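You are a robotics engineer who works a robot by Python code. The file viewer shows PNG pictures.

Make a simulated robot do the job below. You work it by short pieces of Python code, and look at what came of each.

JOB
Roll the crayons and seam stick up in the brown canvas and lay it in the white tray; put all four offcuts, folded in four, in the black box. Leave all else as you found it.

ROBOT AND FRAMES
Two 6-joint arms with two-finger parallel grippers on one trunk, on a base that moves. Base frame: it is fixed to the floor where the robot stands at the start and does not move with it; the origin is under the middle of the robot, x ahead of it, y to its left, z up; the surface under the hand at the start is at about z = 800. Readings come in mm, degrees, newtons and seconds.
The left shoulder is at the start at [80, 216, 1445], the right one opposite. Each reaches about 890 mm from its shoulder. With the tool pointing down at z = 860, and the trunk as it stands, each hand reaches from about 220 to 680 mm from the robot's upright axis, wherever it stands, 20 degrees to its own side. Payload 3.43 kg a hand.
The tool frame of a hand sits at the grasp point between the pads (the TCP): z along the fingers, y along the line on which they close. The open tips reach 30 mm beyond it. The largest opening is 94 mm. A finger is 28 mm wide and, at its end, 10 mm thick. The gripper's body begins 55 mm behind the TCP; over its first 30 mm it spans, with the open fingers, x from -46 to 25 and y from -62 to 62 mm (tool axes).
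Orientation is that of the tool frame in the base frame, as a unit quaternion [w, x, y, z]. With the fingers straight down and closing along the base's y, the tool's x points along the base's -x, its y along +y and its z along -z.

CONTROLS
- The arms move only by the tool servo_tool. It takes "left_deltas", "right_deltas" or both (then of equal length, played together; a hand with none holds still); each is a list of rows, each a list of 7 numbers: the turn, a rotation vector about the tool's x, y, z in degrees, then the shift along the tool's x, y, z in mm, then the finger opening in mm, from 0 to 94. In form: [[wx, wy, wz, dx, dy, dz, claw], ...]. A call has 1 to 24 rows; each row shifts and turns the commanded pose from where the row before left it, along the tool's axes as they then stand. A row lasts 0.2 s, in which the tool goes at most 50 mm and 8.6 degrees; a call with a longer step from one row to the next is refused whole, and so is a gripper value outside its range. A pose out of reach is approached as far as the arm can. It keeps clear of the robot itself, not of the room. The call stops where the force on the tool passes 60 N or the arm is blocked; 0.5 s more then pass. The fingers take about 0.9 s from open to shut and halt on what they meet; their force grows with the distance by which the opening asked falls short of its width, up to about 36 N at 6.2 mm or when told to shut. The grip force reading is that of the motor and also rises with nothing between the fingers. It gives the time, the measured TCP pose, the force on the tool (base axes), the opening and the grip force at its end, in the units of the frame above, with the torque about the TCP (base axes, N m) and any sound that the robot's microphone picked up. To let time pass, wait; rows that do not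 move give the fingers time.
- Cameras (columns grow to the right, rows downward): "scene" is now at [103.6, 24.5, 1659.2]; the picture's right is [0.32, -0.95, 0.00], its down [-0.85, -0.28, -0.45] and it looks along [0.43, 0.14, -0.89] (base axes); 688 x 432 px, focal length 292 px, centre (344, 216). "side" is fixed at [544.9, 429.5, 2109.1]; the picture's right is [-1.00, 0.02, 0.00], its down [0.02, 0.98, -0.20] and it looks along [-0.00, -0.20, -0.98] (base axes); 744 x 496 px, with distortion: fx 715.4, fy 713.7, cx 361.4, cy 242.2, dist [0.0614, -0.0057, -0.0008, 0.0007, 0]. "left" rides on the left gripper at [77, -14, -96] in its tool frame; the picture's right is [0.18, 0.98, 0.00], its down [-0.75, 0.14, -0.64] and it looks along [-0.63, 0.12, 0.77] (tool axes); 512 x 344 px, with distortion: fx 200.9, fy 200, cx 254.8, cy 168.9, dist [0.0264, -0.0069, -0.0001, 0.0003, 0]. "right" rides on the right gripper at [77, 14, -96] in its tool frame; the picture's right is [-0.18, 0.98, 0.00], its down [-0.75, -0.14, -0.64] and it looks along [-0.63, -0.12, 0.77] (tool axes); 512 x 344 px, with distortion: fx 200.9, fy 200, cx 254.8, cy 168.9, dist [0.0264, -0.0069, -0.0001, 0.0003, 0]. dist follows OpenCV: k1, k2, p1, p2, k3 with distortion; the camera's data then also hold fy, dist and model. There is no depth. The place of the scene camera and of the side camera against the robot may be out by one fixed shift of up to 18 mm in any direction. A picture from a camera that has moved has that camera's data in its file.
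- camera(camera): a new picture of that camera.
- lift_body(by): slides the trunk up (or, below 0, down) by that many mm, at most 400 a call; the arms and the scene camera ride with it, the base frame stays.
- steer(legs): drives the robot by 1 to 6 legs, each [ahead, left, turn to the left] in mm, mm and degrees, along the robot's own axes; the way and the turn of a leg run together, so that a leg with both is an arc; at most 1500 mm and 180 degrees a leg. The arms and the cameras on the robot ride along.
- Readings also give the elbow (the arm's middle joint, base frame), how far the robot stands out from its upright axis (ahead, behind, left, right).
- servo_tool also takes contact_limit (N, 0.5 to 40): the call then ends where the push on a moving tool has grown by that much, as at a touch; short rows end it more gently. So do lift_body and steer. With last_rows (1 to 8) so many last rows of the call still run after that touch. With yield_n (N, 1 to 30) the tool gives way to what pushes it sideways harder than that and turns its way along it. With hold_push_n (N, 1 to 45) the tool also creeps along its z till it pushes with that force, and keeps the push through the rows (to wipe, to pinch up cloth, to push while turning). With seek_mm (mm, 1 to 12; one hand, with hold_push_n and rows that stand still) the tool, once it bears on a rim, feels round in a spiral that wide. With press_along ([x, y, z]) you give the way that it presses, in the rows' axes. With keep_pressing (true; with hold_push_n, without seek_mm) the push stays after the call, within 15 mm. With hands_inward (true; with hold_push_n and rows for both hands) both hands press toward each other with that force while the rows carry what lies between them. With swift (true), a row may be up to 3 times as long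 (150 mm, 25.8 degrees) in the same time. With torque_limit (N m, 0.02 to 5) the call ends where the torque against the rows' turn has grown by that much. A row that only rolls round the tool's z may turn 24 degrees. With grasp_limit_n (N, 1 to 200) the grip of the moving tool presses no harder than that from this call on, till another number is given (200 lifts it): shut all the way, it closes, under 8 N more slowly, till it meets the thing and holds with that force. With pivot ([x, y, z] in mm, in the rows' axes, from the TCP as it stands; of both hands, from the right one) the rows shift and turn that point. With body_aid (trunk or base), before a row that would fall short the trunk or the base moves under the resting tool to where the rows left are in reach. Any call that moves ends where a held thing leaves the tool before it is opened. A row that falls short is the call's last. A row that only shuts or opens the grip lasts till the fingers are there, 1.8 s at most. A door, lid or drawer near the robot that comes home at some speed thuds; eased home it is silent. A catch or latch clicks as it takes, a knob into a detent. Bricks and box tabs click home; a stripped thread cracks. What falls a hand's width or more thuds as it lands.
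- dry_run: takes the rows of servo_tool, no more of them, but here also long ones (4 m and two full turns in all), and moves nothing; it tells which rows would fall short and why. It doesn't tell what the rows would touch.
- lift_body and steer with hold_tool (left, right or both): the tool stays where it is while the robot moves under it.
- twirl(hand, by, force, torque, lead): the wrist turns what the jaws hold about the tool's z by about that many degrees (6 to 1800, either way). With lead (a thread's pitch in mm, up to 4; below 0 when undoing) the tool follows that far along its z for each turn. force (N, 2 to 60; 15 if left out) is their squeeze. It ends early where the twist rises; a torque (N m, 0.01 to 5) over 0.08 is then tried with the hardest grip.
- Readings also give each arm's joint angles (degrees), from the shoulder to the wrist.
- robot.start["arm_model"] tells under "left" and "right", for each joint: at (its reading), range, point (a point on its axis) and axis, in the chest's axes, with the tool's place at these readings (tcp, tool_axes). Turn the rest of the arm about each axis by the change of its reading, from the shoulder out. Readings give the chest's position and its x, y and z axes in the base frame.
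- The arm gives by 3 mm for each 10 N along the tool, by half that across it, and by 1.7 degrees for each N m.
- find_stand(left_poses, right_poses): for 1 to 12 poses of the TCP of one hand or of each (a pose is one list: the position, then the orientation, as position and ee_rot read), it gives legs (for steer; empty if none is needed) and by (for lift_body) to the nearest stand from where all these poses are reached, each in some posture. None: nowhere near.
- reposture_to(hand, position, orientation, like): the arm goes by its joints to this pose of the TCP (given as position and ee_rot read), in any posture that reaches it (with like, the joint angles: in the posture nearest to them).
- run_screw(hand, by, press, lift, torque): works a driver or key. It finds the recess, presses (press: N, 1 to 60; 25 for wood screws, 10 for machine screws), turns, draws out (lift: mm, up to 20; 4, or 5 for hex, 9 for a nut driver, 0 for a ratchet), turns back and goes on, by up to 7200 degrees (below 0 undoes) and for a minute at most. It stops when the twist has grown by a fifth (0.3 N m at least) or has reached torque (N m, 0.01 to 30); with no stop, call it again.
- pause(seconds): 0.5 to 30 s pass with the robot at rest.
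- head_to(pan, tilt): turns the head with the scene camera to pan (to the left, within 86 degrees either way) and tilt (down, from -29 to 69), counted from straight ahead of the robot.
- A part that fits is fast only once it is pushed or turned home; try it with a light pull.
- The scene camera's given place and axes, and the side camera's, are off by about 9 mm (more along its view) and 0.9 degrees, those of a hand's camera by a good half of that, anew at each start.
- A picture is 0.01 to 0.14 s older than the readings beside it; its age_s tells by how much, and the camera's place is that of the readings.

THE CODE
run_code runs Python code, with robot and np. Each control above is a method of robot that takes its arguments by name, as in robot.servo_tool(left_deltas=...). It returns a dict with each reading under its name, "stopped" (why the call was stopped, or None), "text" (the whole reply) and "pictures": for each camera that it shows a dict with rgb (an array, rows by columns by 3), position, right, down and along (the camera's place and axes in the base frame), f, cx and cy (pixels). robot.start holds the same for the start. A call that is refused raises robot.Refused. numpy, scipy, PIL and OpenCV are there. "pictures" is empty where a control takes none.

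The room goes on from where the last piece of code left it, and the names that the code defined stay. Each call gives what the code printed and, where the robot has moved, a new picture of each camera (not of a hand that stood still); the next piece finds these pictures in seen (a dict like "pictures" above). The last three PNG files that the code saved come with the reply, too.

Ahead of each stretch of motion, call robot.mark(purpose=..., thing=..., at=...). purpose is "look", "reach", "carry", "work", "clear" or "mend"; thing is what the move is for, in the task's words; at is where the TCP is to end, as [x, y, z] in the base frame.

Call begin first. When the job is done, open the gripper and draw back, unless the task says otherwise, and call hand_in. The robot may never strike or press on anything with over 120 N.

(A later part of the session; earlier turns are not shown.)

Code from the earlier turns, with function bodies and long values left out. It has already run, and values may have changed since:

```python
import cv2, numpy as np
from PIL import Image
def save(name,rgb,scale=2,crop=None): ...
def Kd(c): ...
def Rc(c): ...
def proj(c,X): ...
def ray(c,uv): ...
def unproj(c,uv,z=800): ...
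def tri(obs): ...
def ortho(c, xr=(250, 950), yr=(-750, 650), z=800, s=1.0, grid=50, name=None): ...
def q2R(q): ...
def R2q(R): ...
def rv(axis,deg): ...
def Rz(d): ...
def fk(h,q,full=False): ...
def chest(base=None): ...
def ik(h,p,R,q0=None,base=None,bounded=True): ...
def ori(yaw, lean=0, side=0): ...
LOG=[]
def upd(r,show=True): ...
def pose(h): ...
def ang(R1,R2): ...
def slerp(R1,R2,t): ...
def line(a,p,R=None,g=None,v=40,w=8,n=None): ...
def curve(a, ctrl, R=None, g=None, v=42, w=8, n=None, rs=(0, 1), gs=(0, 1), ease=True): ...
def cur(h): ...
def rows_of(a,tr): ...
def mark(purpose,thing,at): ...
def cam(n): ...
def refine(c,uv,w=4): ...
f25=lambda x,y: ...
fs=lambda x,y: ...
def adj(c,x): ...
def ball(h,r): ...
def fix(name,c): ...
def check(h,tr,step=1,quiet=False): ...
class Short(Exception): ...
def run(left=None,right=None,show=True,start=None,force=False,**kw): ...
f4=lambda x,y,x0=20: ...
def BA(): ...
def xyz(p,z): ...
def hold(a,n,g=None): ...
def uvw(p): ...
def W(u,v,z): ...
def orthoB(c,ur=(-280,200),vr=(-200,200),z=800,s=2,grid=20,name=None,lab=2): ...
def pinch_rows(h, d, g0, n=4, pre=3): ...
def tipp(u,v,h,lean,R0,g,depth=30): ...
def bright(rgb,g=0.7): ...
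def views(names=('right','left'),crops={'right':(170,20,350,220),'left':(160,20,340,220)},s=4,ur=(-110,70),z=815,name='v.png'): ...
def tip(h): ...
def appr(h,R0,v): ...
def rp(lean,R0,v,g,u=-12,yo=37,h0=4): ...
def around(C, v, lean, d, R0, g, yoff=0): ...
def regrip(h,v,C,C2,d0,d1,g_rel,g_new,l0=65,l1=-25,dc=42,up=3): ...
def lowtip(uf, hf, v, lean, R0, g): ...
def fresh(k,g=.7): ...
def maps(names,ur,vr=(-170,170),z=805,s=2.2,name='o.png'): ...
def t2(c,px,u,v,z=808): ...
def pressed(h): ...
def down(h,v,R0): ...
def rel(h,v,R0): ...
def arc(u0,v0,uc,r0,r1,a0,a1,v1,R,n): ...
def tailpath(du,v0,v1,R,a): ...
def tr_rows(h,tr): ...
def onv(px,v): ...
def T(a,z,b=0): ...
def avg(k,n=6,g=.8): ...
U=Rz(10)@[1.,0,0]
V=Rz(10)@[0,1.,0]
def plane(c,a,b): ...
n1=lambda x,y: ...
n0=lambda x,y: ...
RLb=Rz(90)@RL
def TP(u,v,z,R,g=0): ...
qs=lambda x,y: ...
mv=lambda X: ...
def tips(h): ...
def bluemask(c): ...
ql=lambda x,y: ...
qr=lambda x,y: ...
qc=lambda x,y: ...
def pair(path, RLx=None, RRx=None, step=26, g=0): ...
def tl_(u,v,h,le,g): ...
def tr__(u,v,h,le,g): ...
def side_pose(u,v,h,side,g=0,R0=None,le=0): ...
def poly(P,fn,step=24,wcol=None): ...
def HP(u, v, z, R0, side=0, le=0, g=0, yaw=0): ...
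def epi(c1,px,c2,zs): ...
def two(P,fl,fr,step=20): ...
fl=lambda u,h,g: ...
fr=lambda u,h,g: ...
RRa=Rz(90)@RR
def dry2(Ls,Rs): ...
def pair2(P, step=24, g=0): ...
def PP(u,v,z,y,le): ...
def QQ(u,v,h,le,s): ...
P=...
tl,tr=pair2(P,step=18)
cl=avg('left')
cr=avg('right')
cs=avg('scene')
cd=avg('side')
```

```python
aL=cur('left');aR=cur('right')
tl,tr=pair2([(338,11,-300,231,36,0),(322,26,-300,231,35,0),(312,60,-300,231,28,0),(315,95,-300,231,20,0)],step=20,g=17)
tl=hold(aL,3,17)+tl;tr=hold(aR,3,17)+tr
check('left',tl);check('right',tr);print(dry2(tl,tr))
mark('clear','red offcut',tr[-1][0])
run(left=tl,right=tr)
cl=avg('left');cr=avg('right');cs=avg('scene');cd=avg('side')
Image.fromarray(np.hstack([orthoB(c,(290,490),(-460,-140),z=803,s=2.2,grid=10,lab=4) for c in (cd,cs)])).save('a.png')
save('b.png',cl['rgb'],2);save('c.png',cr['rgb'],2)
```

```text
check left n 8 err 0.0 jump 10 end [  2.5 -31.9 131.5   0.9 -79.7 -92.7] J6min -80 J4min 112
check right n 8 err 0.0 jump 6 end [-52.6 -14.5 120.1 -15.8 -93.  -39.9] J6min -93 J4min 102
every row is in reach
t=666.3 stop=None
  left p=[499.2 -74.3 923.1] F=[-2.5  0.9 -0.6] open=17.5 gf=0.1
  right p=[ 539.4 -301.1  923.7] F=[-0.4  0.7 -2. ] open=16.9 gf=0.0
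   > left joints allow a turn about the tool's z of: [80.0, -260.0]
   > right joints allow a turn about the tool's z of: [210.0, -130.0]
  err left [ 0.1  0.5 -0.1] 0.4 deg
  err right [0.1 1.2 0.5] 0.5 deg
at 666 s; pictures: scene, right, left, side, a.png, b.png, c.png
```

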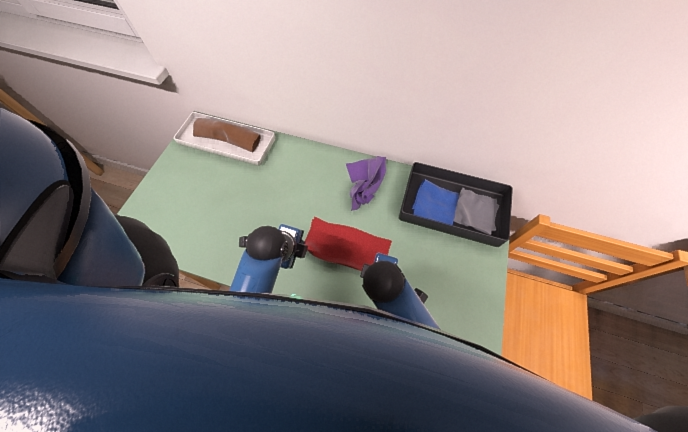

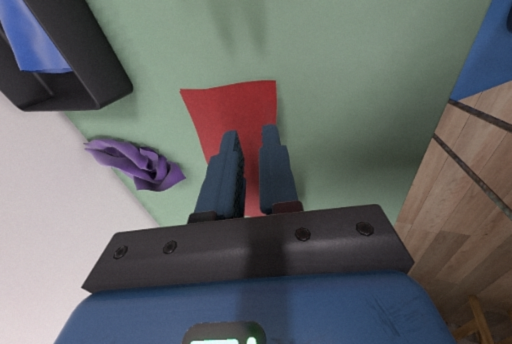

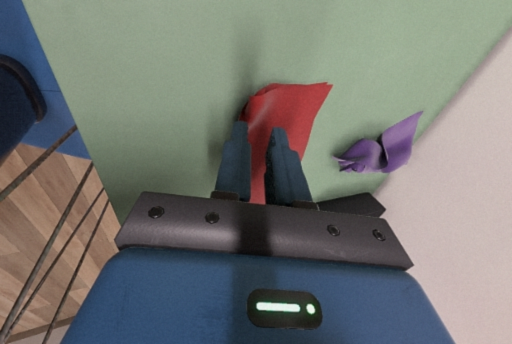

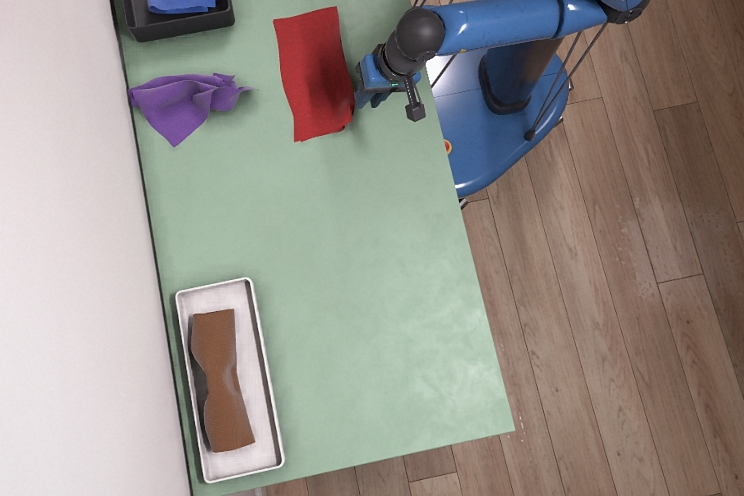

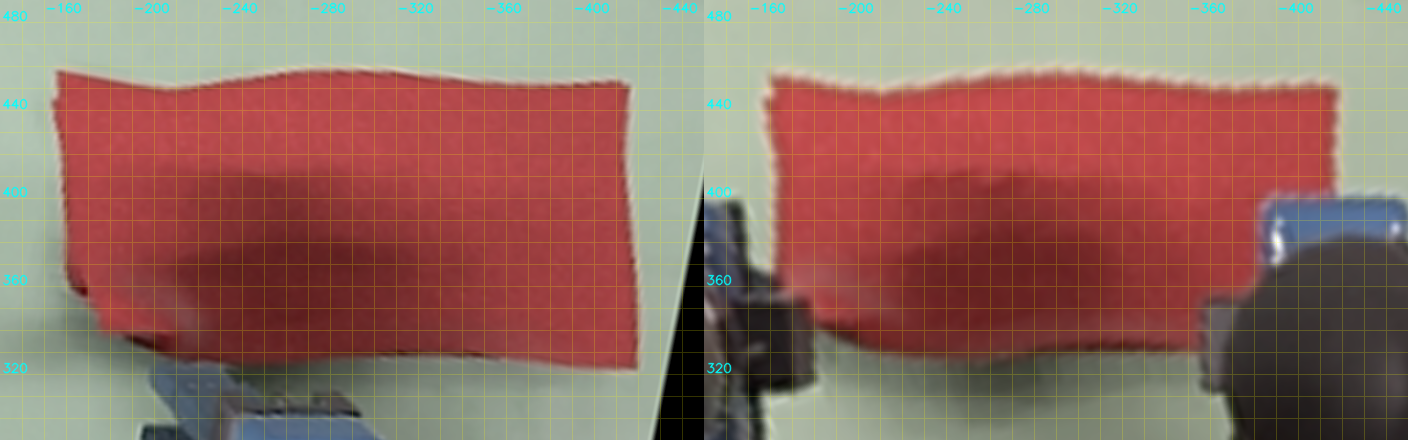

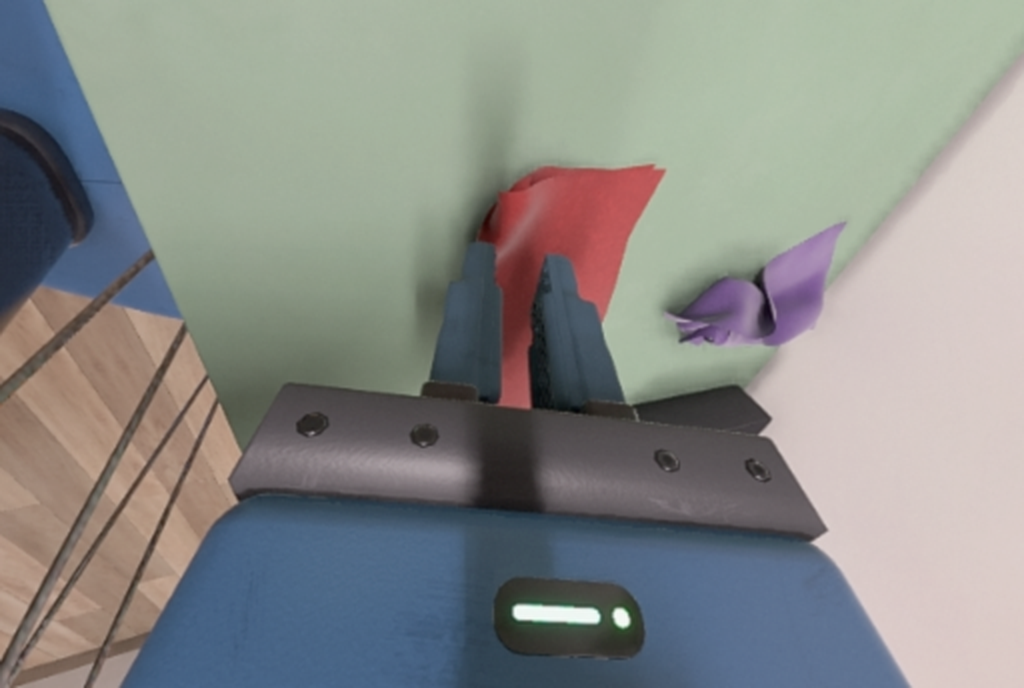

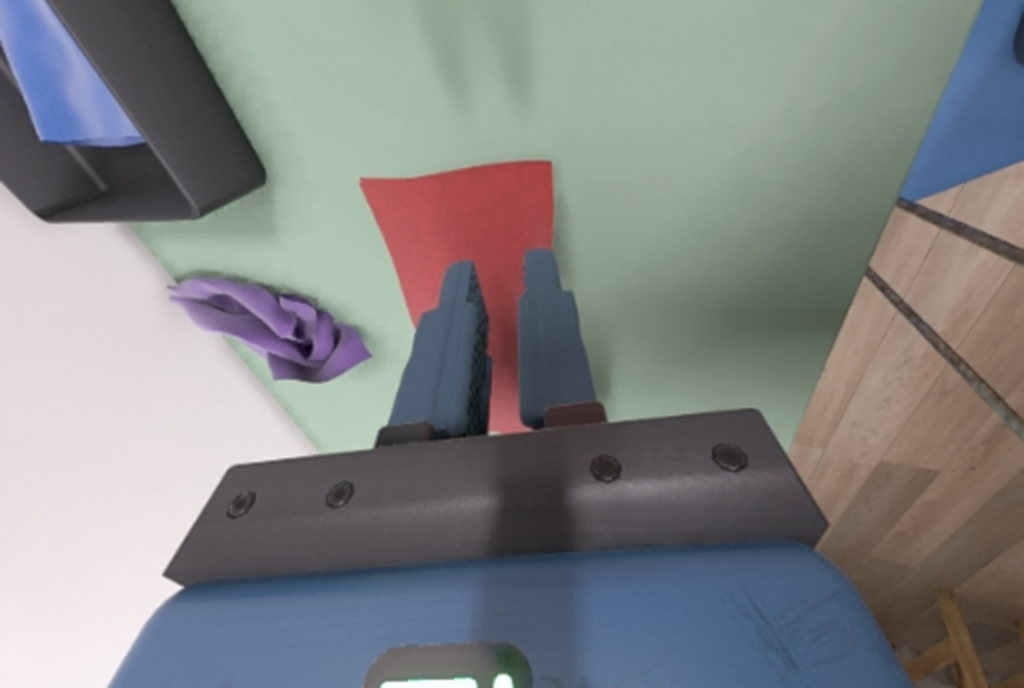

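```python
save('a.png',cd['rgb'],12,(310,85,380,150));save('b.png',cl['rgb'],12,(220,70,300,140));save('c.png',cs['rgb'],12,(290,225,350,275))
```

```text
at 666 s; pictures: a.png, b.png, c.png
```

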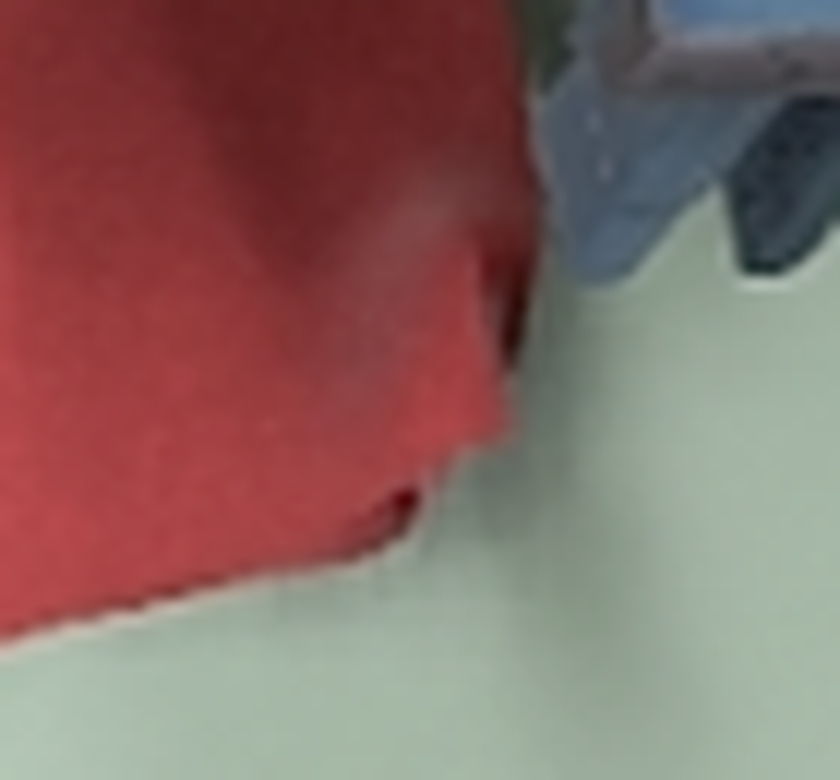

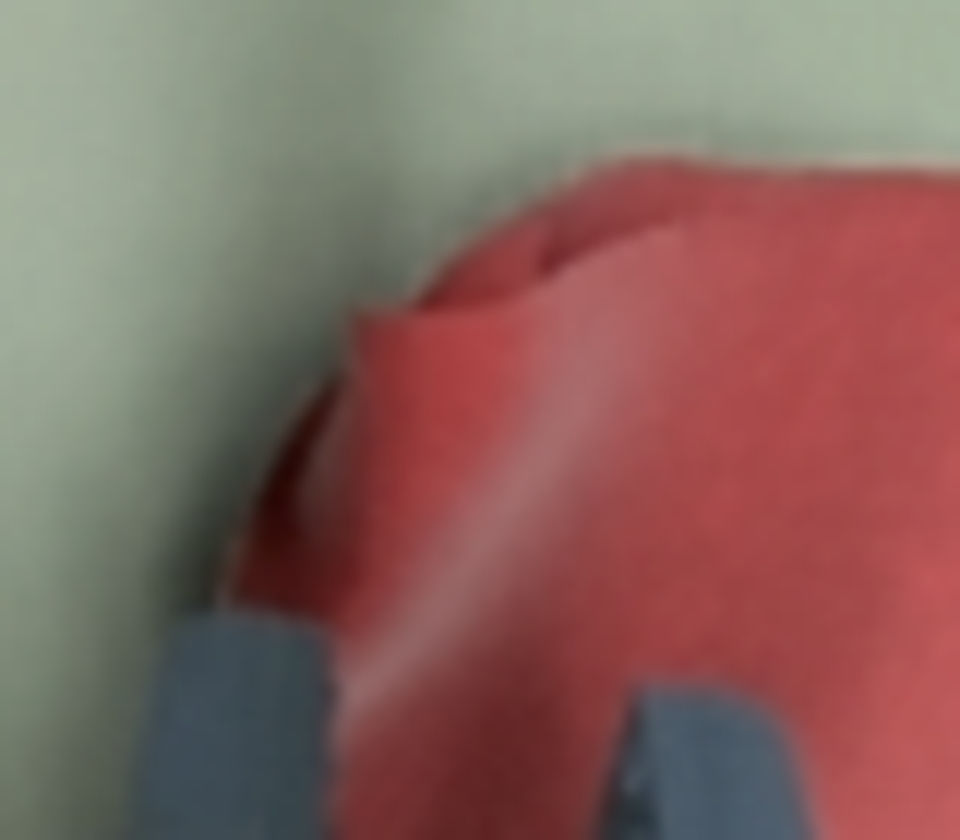

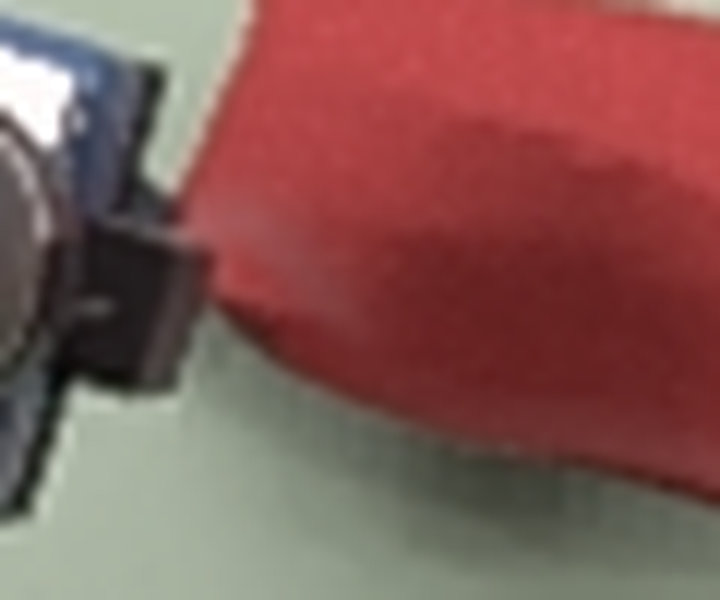

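```python
Image.fromarray(np.hstack([orthoB(cl,(290,490),(-300,-140),z=802,s=3.5,grid=10,lab=2),orthoB(cr,(290,490),(-460,-300),z=802,s=3.5,grid=10,lab=2)])).save('a.png')
print(uvw(unproj(cl,[(332.5,85),(327,82.5),(275,83)],802)));print(uvw(unproj(cr,[(180.3,89.5),(275.5,80.5)],802)))
print(RLb,RRa)
# the history of the grey piece's second fold
for L in LOG[-22:]:
    try:
        s=''
        for h in('left','right'):
            p=np.array(L[h+'_position']);R=q2R(L[h+'_ee_rot']);s+=' %s tip %s z %s op %.1f'%(h[0],uvw(p+30*R[:,2])[0].round(0),np.round([R[:,2]@U,R[:,2]@V],2),L[h+'_opening'])
        print('%.0f'%L['clock'],s)
    except Exception as e: print(e)
```

```text
[[ 455.5 -165.8  802. ]
 [ 445.  -163.3  802. ]
 [ 371.1 -168.3  802. ]]
[[ 447.1 -427.   802. ]
 [ 321.  -429.7  802. ]]
[[-1.  -0.2  0. ]
 [-0.2  1.   0. ]
 [ 0.   0.  -1. ]] [[ 1.   0.2  0. ]
 [ 0.2 -1.   0. ]
 [ 0.   0.  -1. ]]
596  l tip [ 345. -344.  810.] z [0.5 0. ] op 2.9 r tip [ 472. -390.  870.] z [0. 0.] op 69.7
597  l tip [ 346. -345.  836.] z [0.5 0. ] op 2.9 r tip [ 472. -390.  870.] z [0. 0.] op 69.7
599  l tip [ 346. -345.  836.] z [0.5 0. ] op 2.9 r tip [ 393. -346.  805.] z [-0.1  0. ] op 78.8
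602  l tip [ 346. -345.  836.] z [0.5 0. ] op 2.9 r tip [ 394. -346.  807.] z [-0.1  0. ] op 7.0
603  l tip [ 346. -345.  836.] z [0.5 0. ] op 2.9 r tip [ 394. -346.  804.] z [-0.1 -0. ] op 8.7
605  l tip [ 346. -345.  836.] z [0.5 0. ] op 2.9 r tip [ 394. -338.  802.] z [-0.1 -0. ] op 41.4
608  l tip [ 346. -345.  836.] z [0.5 0. ] op 2.9 r tip [ 417. -269.  812.] z [-0. -0.] op 32.3
608  l tip [ 346. -345.  836.] z [0.5 0. ] op 2.9 r tip [ 418. -270.  803.] z [-0. -0.] op 32.3
610  l tip [ 345. -345.  836.] z [0.5 0. ] op 2.9 r tip [ 417. -258.  801.] z [-0. -0.] op 8.2
612  l tip [ 346. -345.  836.] z [0.5 0. ] op 2.9 r tip [ 415. -344.  869.] z [-0.1 -0. ] op 56.0
614  l tip [ 346. -345.  836.] z [0.5 0. ] op 2.9 r tip [ 393. -343.  803.] z [-0.1  0. ] op 56.0
627  l tip [ 345. -345.  836.] z [0.5 0. ] op 2.9 r tip [ 393. -343.  802.] z [-0.1  0. ] op 7.2
628  l tip [ 345. -345.  880.] z [0.5 0. ] op 2.9 r tip [ 392. -343.  844.] z [-0.1  0. ] op 7.2
634  l tip [ 330. -215.  905.] z [ 0.3 -0. ] op 31.0 r tip [ 690. -667.  924.] z [0.5 0. ] op 7.2
640  l tip [ 330. -215.  905.] z [ 0.3 -0. ] op 31.0 r tip [ 620. -665.  818.] z [ 0.5 -0. ] op 7.2
644  l tip [ 331. -215.  904.] z [ 0.3 -0. ] op 31.0 r tip [ 560. -660.  944.] z [ 0.2 -0. ] op 22.2
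647  l tip [ 339. -502.  849.] z [0. 0.] op 31.0 r tip [ 330. -728.  850.] z [0. 0.] op 32.1
648  l tip [ 339. -507.  802.] z [0. 0.] op 31.0 r tip [ 328. -739.  802.] z [ 0. -0.] op 32.1
656  l tip [ 340. -507.  801.] z [ 0. -0.] op 1.3 r tip [ 328. -738.  801.] z [ 0. -0.] op 2.1
660  l tip [ 469. -185.  940.] z [0.4 0. ] op 1.3 r tip [ 467. -415.  938.] z [0.4 0. ] op 2.1
664  l tip [ 339. -184.  810.] z [ 0.6 -0. ] op 1.3 r tip [ 338. -417.  811.] z [0.6 0. ] op 2.1
666  l tip [ 315. -184.  895.] z [ 0.3 -0. ] op 17.5 r tip [ 315. -414.  896.] z [ 0.3 -0. ] op 16.9
at 666 s; pictures: a.png
```

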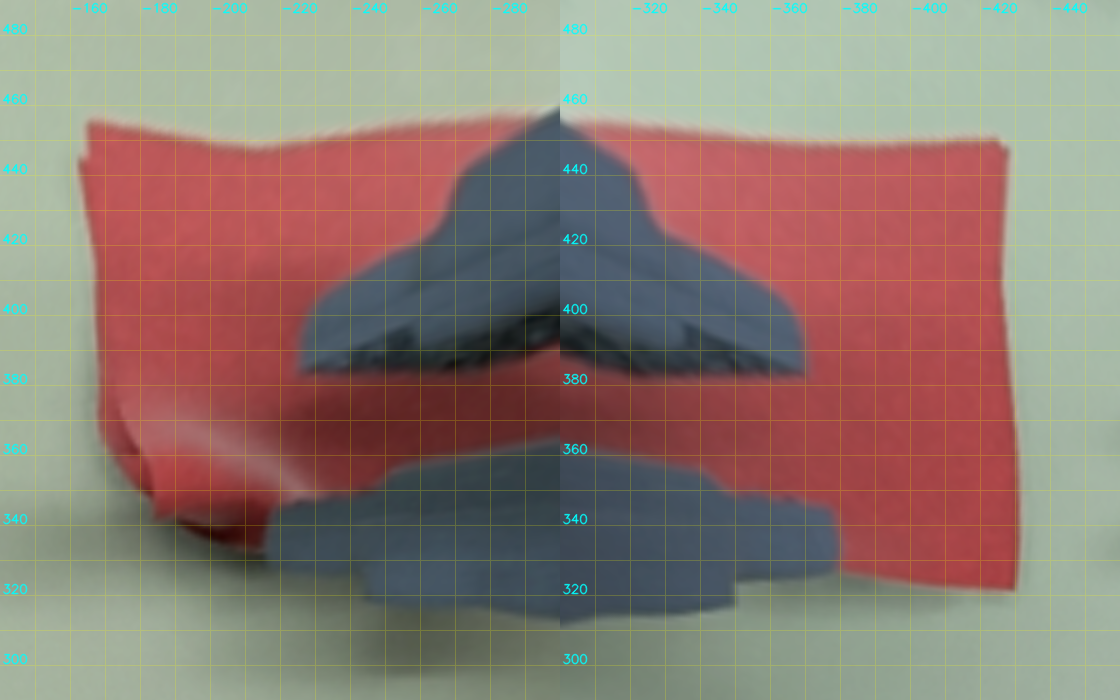

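```python
from scipy.spatial import cKDTree
def boxpts(x,y,z,s=8):
    g=[np.linspace(a,b,max(2,int(abs(b-a)/s)+1)) for a,b in(x,y,z)]
    P=np.array(np.meshgrid(*g)).reshape(3,-1).T
    m=np.zeros(len(P),bool)
    for j,(a,b) in enumerate((x,y,z)): m|=np.isclose(P[:,j],a)|np.isclose(P[:,j],b)
    return P[m]
def handpts(h,a):
    p,R,g=a;sy=-14 if h=='left' else 14
    P=[boxpts((-46,25),(-62,62),(-85,-55)),boxpts((-46,30),(-50,50),(-135,-85)),boxpts((60,97),(sy-18,sy+18),(-118,-80)),boxpts((-40,40),(-40,40),(-300,-135),12)]
    for s_ in(1,-1): P.append(boxpts((-14,14),tuple(sorted((s_*g/2,s_*(g/2+14)))),(-55,30),5))
    return p+np.vstack(P)@R.T
def gap(a,b): return cKDTree(handpts('left',a)).query(handpts('right',b))[0].min()
print('grey ref',gap(HP(345,-345,836,RLb,0,30,3),HP(393,-343,802,RRa,0,-3,56)))
aL=cur('left');aR=cur('right')
pL,R_L,_=HP(349,-298.5,816,RLb,0,30,40);pR,R_R,_=HP(402,-297.5,880,RRa,0,-3,56)
tl=curve(aL,[W(305,-240,925),pL+[0,0,45],pL],R_L,40,n=15,rs=(0,.85))
tr=curve(aR,[W(400,-440,935),W(425,-360,925),pR],R_R,56,n=15,rs=(0,.85))
check('left',tl);check('right',tr);print(np.round([gap(a,b) for a,b in zip(tl,tr)]));print(dry2(tl,tr))
for z in(880,803): print(ik('right',*HP(398,-297.5,z,RRa,0,-3)[:2],q0=[-40,0,0,110,0,-95,40]))
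```

```text
grey ref 12.19517234490839
check left n 15 err 0.0 jump 11 end [-34.6 -25.8 110.9 -18.9 -61.   40.2] J6min -78 J4min 111
check right n 15 err 0.0 jump 10 end [ -43.8   18.4   82.     2.1 -102.5 -135.6] J6min -104 J4min 82
[135. 130. 123. 114. 104.  93.  81.  68.  56.  47.  41.  39.  39.  40.  40.]
every row is in reach
(array([ -44.2,   17.9,    0. ,   82.7,    2.1, -102.7, -135.3]), 2.394934150106696e-13)
(array([ -44.2,   18.7,    0. ,   67.7,    2.1,  -88.5, -135.8]), 3.859531547640028e-13)
at 666 s; pictures: scene, side
```

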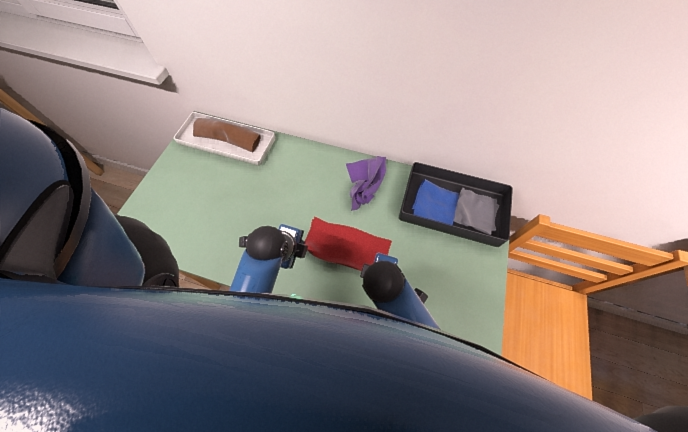

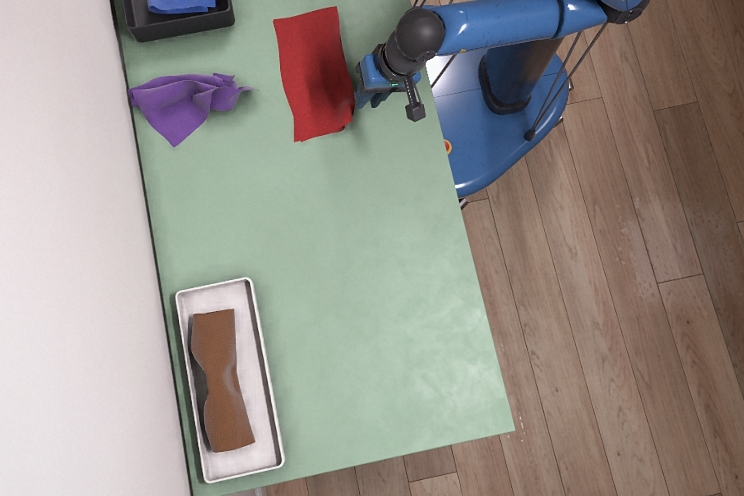

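```python
pL,R_L,_=HP(348,-298.5,830,RLb,0,30,40)
tl=curve(aL,[W(305,-240,925),pL+[0,0,40],pL],R_L,40,n=15,rs=(0,.85))
mark('reach','red offcut',pL)
run(left=tl,right=tr)
cl=avg('left');cr=avg('right')
Image.fromarray(np.hstack([orthoB(c,(290,490),(-450,-150),z=803,s=2.4,grid=10,lab=2) for c in (cl,cr)])).save('a.png')
save('b.png',cl['rgb'],2);save('c.png',cr['rgb'],2)
```

```text
t=669.7 stop=None
  left p=[ 546.2 -182.2  856.1] F=[-1.6  0.6  2.3] open=40.5 gf=0.0
  right p=[ 616.7 -170.   909.2] F=[1.8 0.4 1.3] open=56.0 gf=0.1
   > left joints allow a turn about the tool's z of: [210.0, -130.0]
   > right joints allow a turn about the tool's z of: [300.0, -30.0]
  err left [-0.6 -0.1  0.1] 0.3 deg
  err right [ 0.6 -1.1 -0.8] 0.5 deg
at 670 s; pictures: scene, right, left, side, a.png, b.png, c.png
```

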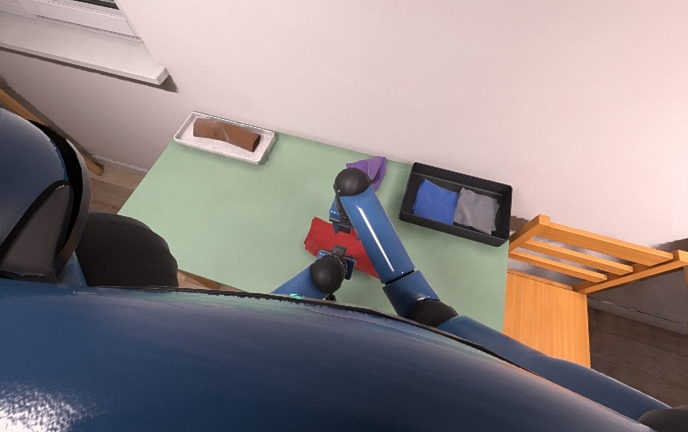

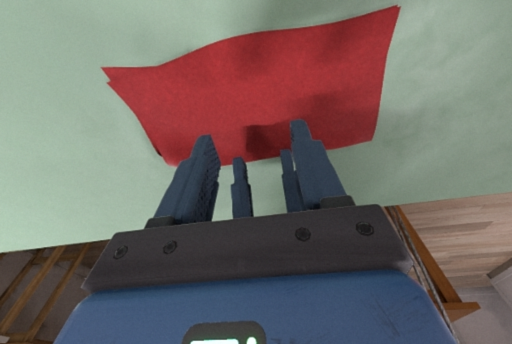

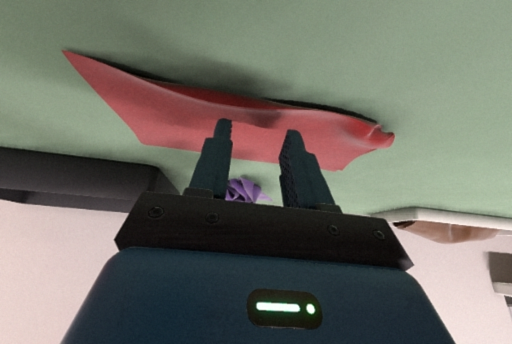

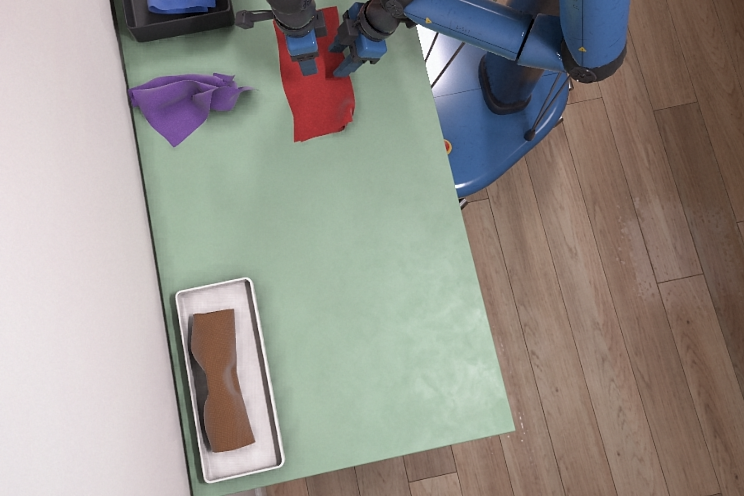

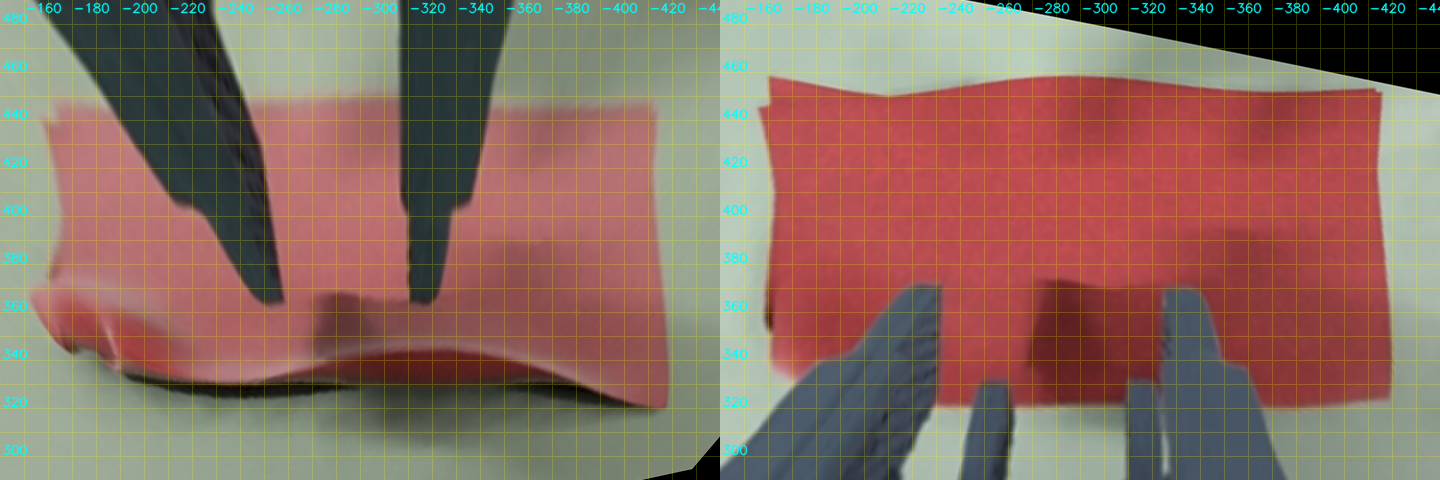

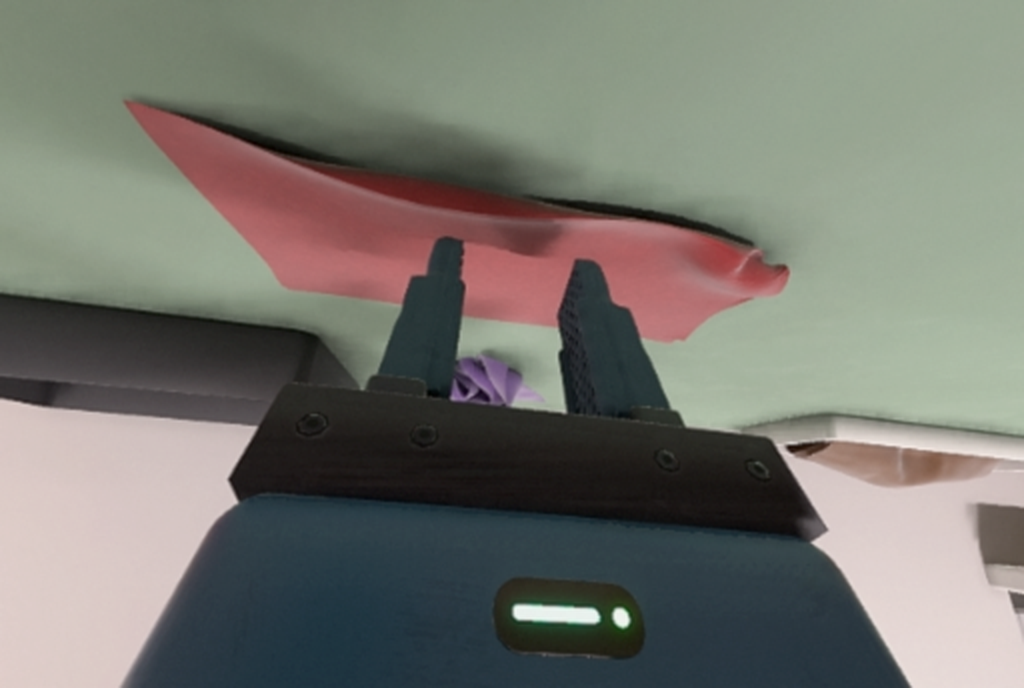

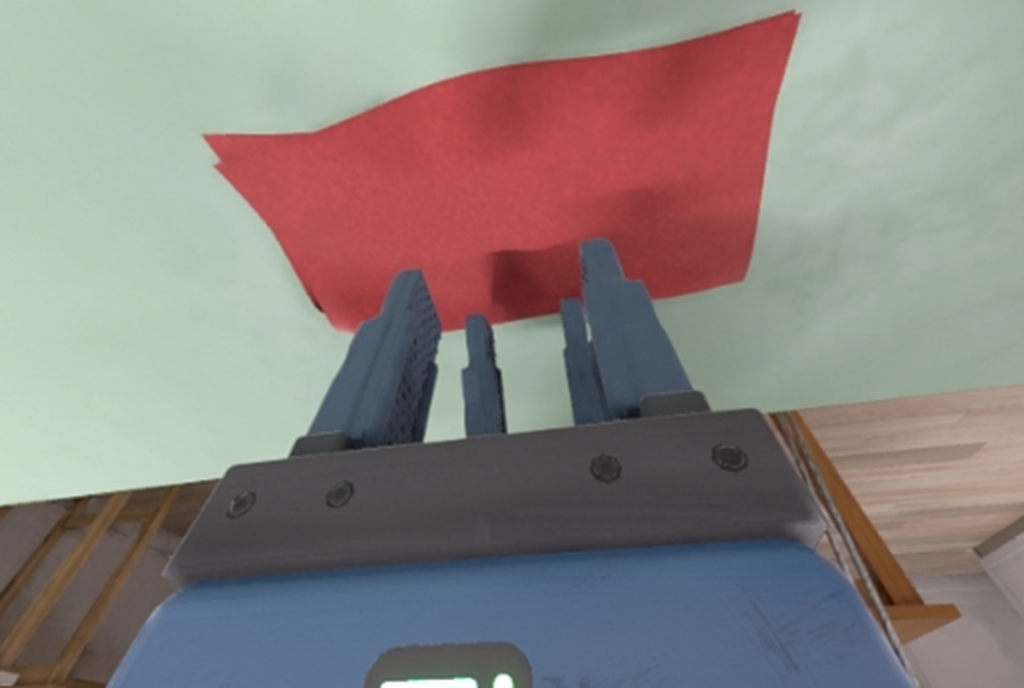

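```python
aL=cur('left')
pL,R_L,_=HP(347,-298.5,810,RLb,0,30,40)
tl=line(aL,pL,R_L,40,n=3)
mark('reach','red offcut',pL)
run(left=tl,show=False)
mark('work','red offcut',pL)
run(left=pinch_rows('left',[0,0,0],40,n=4),hold_push_n=6,press_along=[float(x) for x in R_L.T@np.array([0,0,-1.])])
cl=avg('left');cr=avg('right')
save('b.png',cl['rgb'],2);save('c.png',cr['rgb'],2);print(tip('left'))
```

```text
t=674.8 stop=None
  left p=[ 545.9 -182.4  834.5] F=[-0.3  0.7  6.1] open=6.3 gf=20.7
  right p=[ 616.4 -170.   909.7] F=[1.4 0.9 1.6] open=56.0 gf=0.0
   > left joints allow a turn about the tool's z of: [210.0, -130.0]
  err left [ 0.6  0.4 -1.3] 0.3 deg
[ 347.1 -298.8    8.5]
at 675 s; pictures: scene, left, side, b.png, c.png
```

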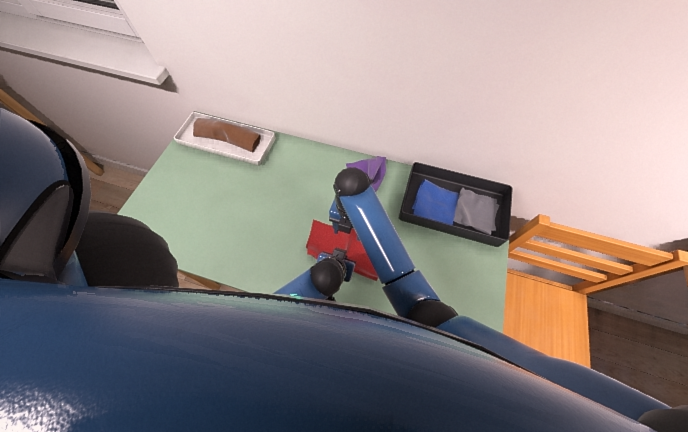

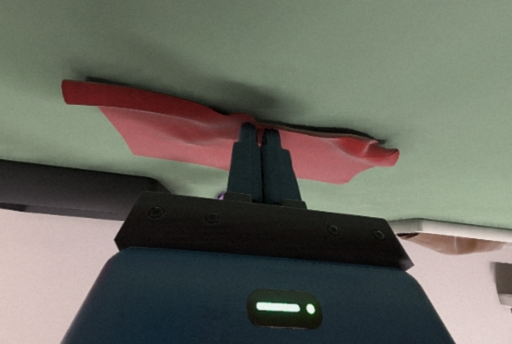

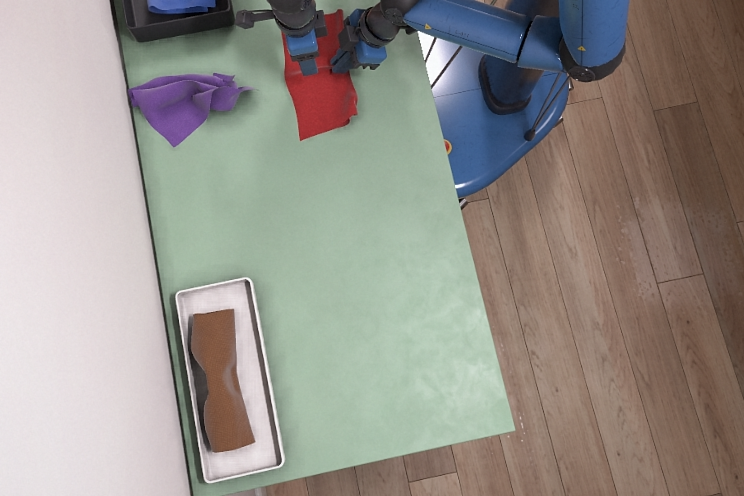

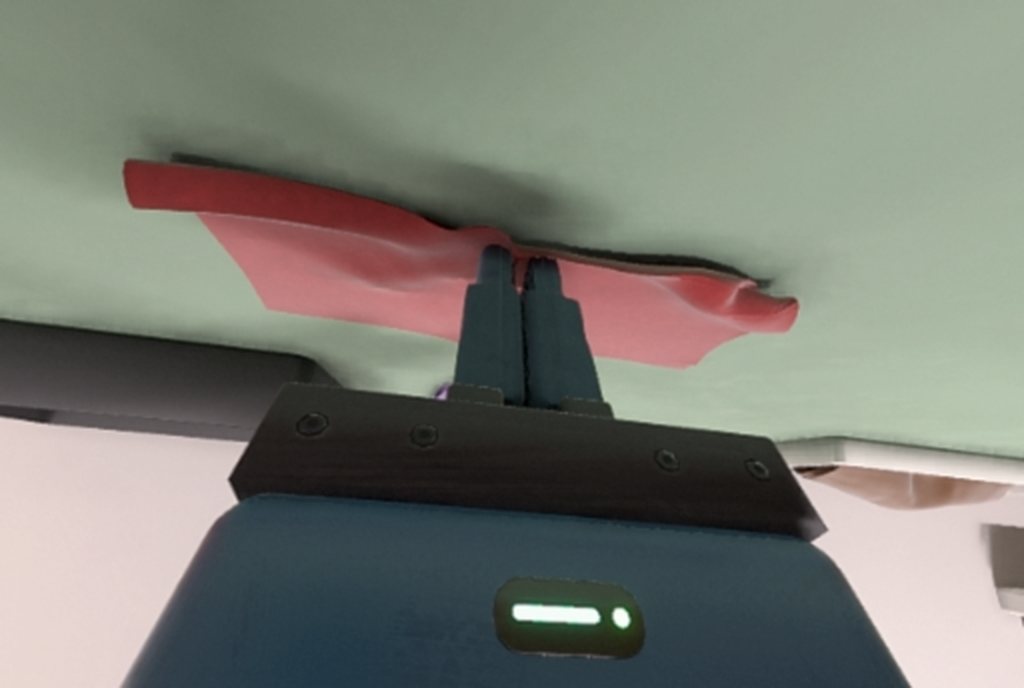

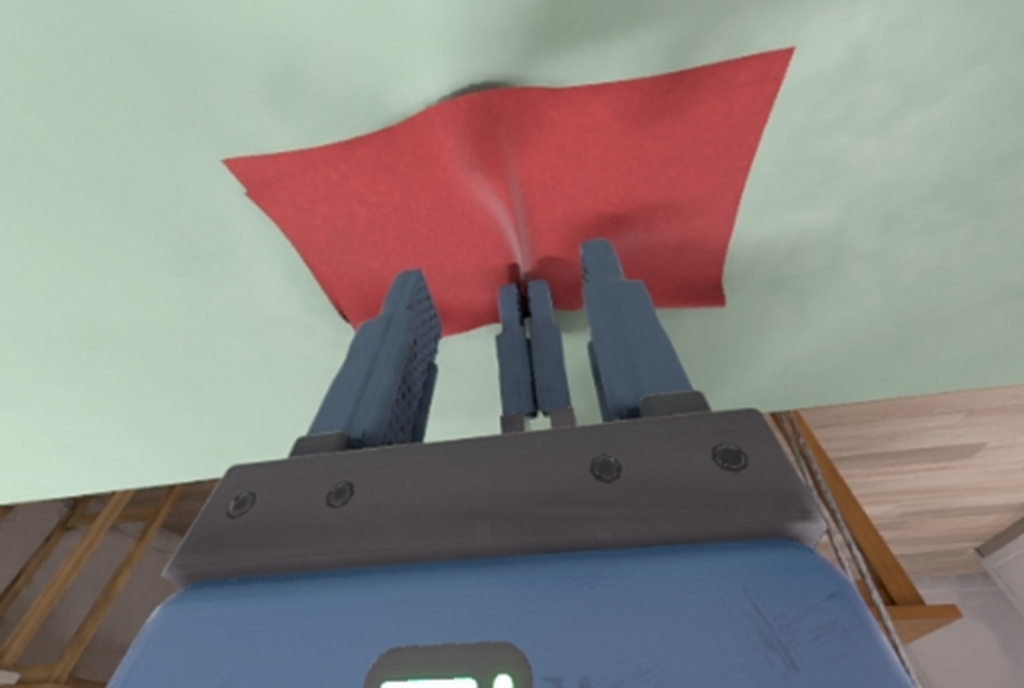

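```python
cd=avg('side')
Image.fromarray(np.hstack([orthoB(c,(290,490),(-450,-150),z=803,s=2.4,grid=10,lab=2) for c in (cd,cr)])).save('a.png')
save('b.png',cl['rgb'],9,(190,85,320,175));save('c.png',cr['rgb'],7,(180,25,330,175))
```

```text
at 675 s; pictures: a.png, b.png, c.png
```

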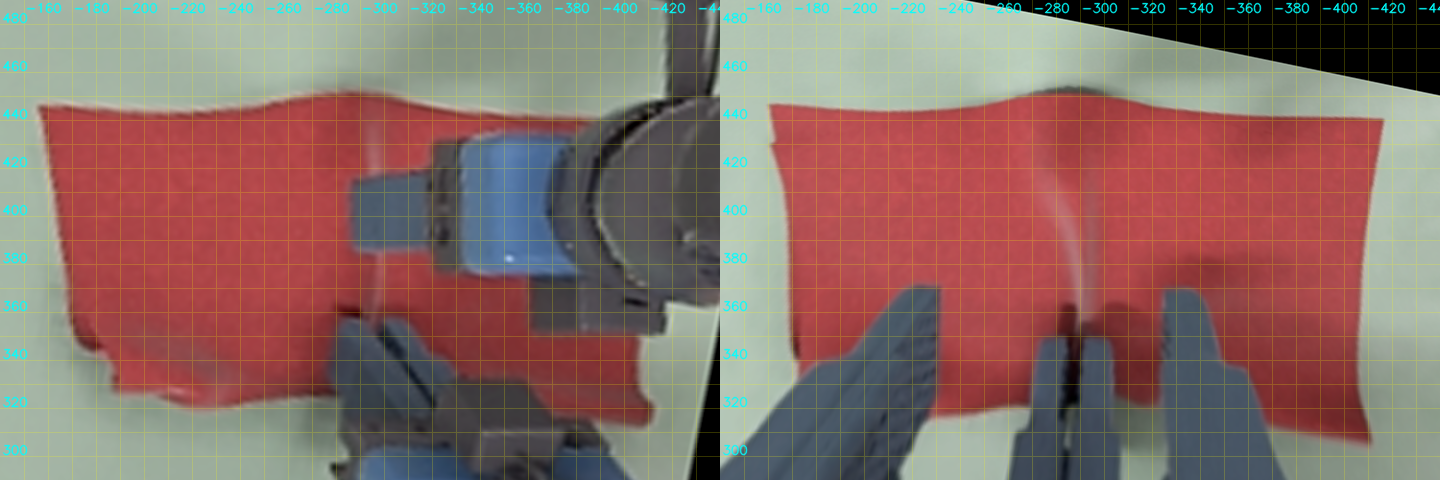

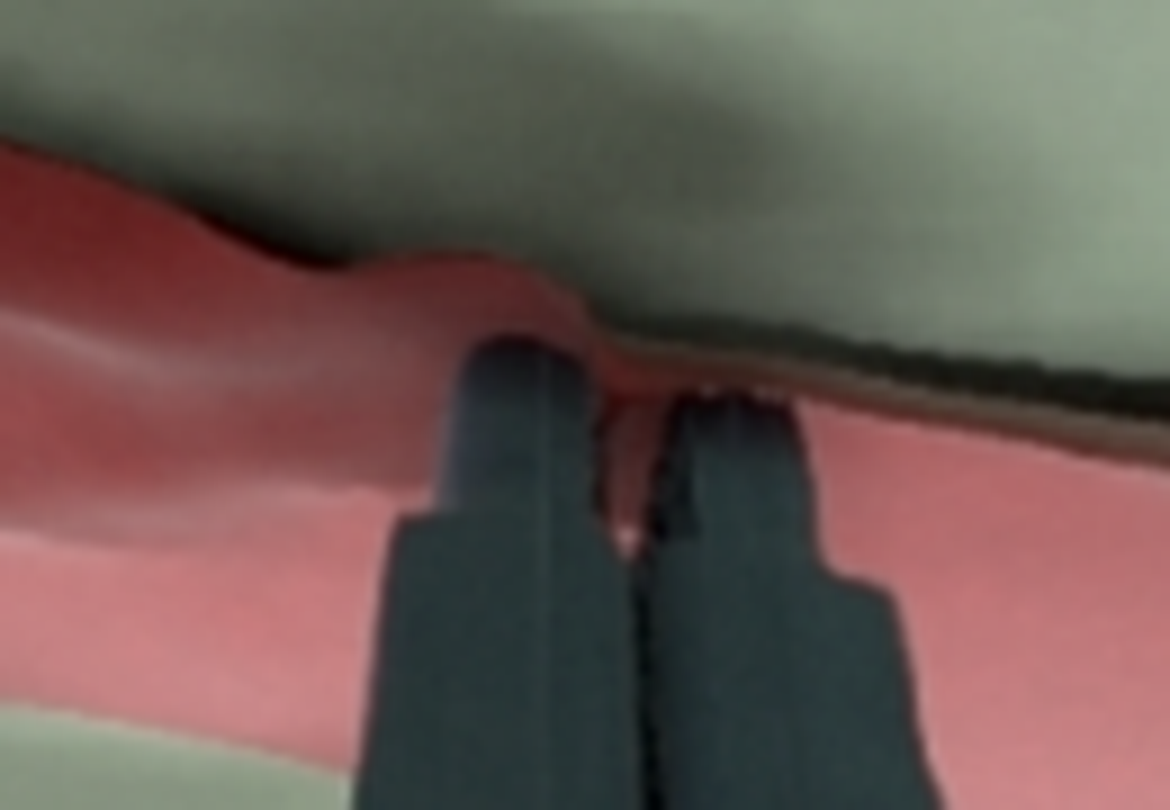

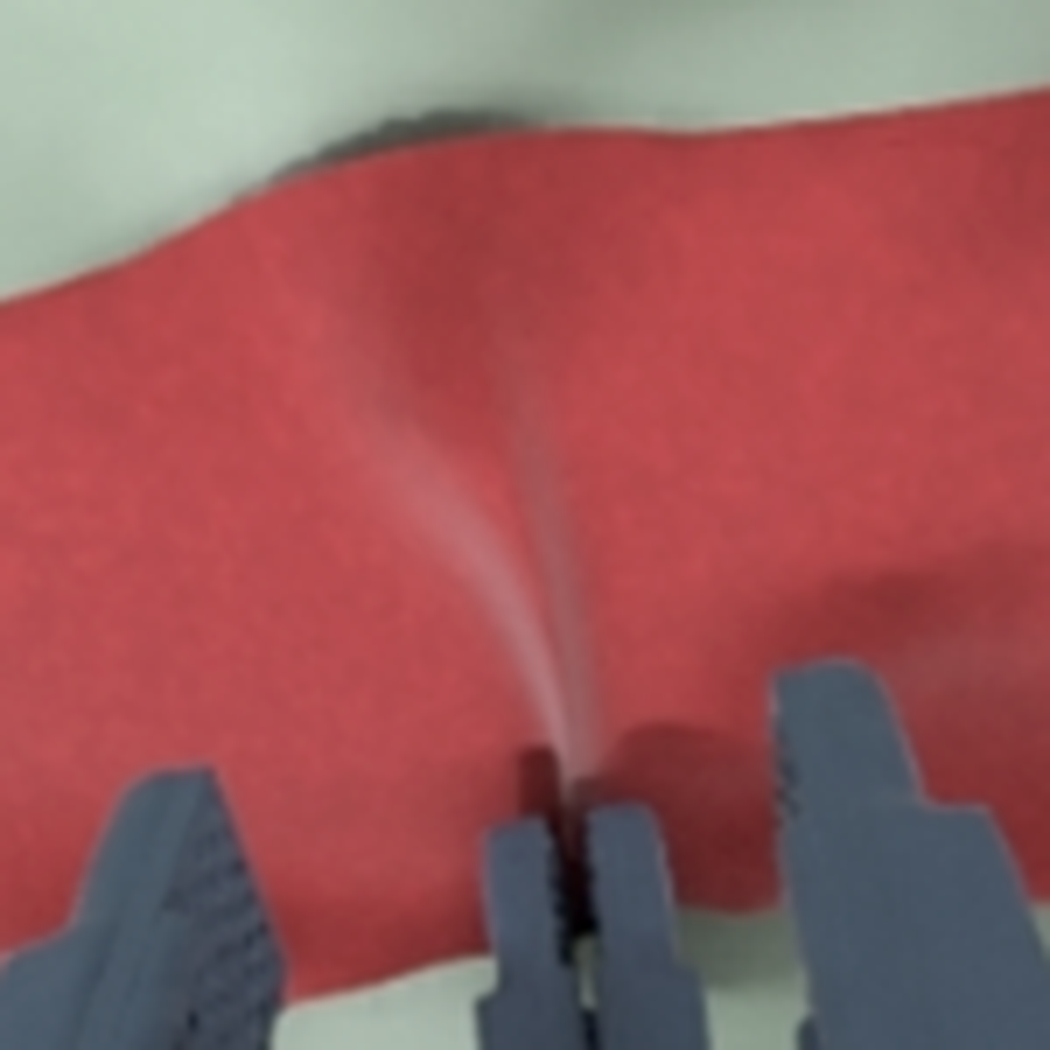

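```python
aL=pressed('left')
pL,R_L,_=HP(347,-298.5,834,RLb,0,30,0)
tl=line(aL,pL,R_L,0,n=4)
mark('work','red offcut',pL)
run(left=tl,start={'left':aL})
cl=avg('left');cr=avg('right');cd=avg('side')
Image.fromarray(np.hstack([orthoB(c,(290,490),(-450,-150),z=803,s=2.4,grid=10,lab=2) for c in (cd,cr)])).save('a.png')
save('b.png',cl['rgb'],2);save('c.png',cr['rgb'],4,(100,10,420,200));print(tip('left'))
```

```text
t=676.0 stop=None
  left p=[ 545.5 -182.3  861. ] F=[-1.7  0.8  1.5] open=2.1 gf=5.7
  right p=[ 616.6 -169.9  909.7] F=[1.5 1.  1.5] open=56.0 gf=0.0
   > left joints allow a turn about the tool's z of: [210.0, -130.0]
  err left [-0.3  0.   1. ] 0.3 deg
[ 346.6 -298.3   35. ]
at 676 s; pictures: scene, left, side, a.png, b.png, c.png
```

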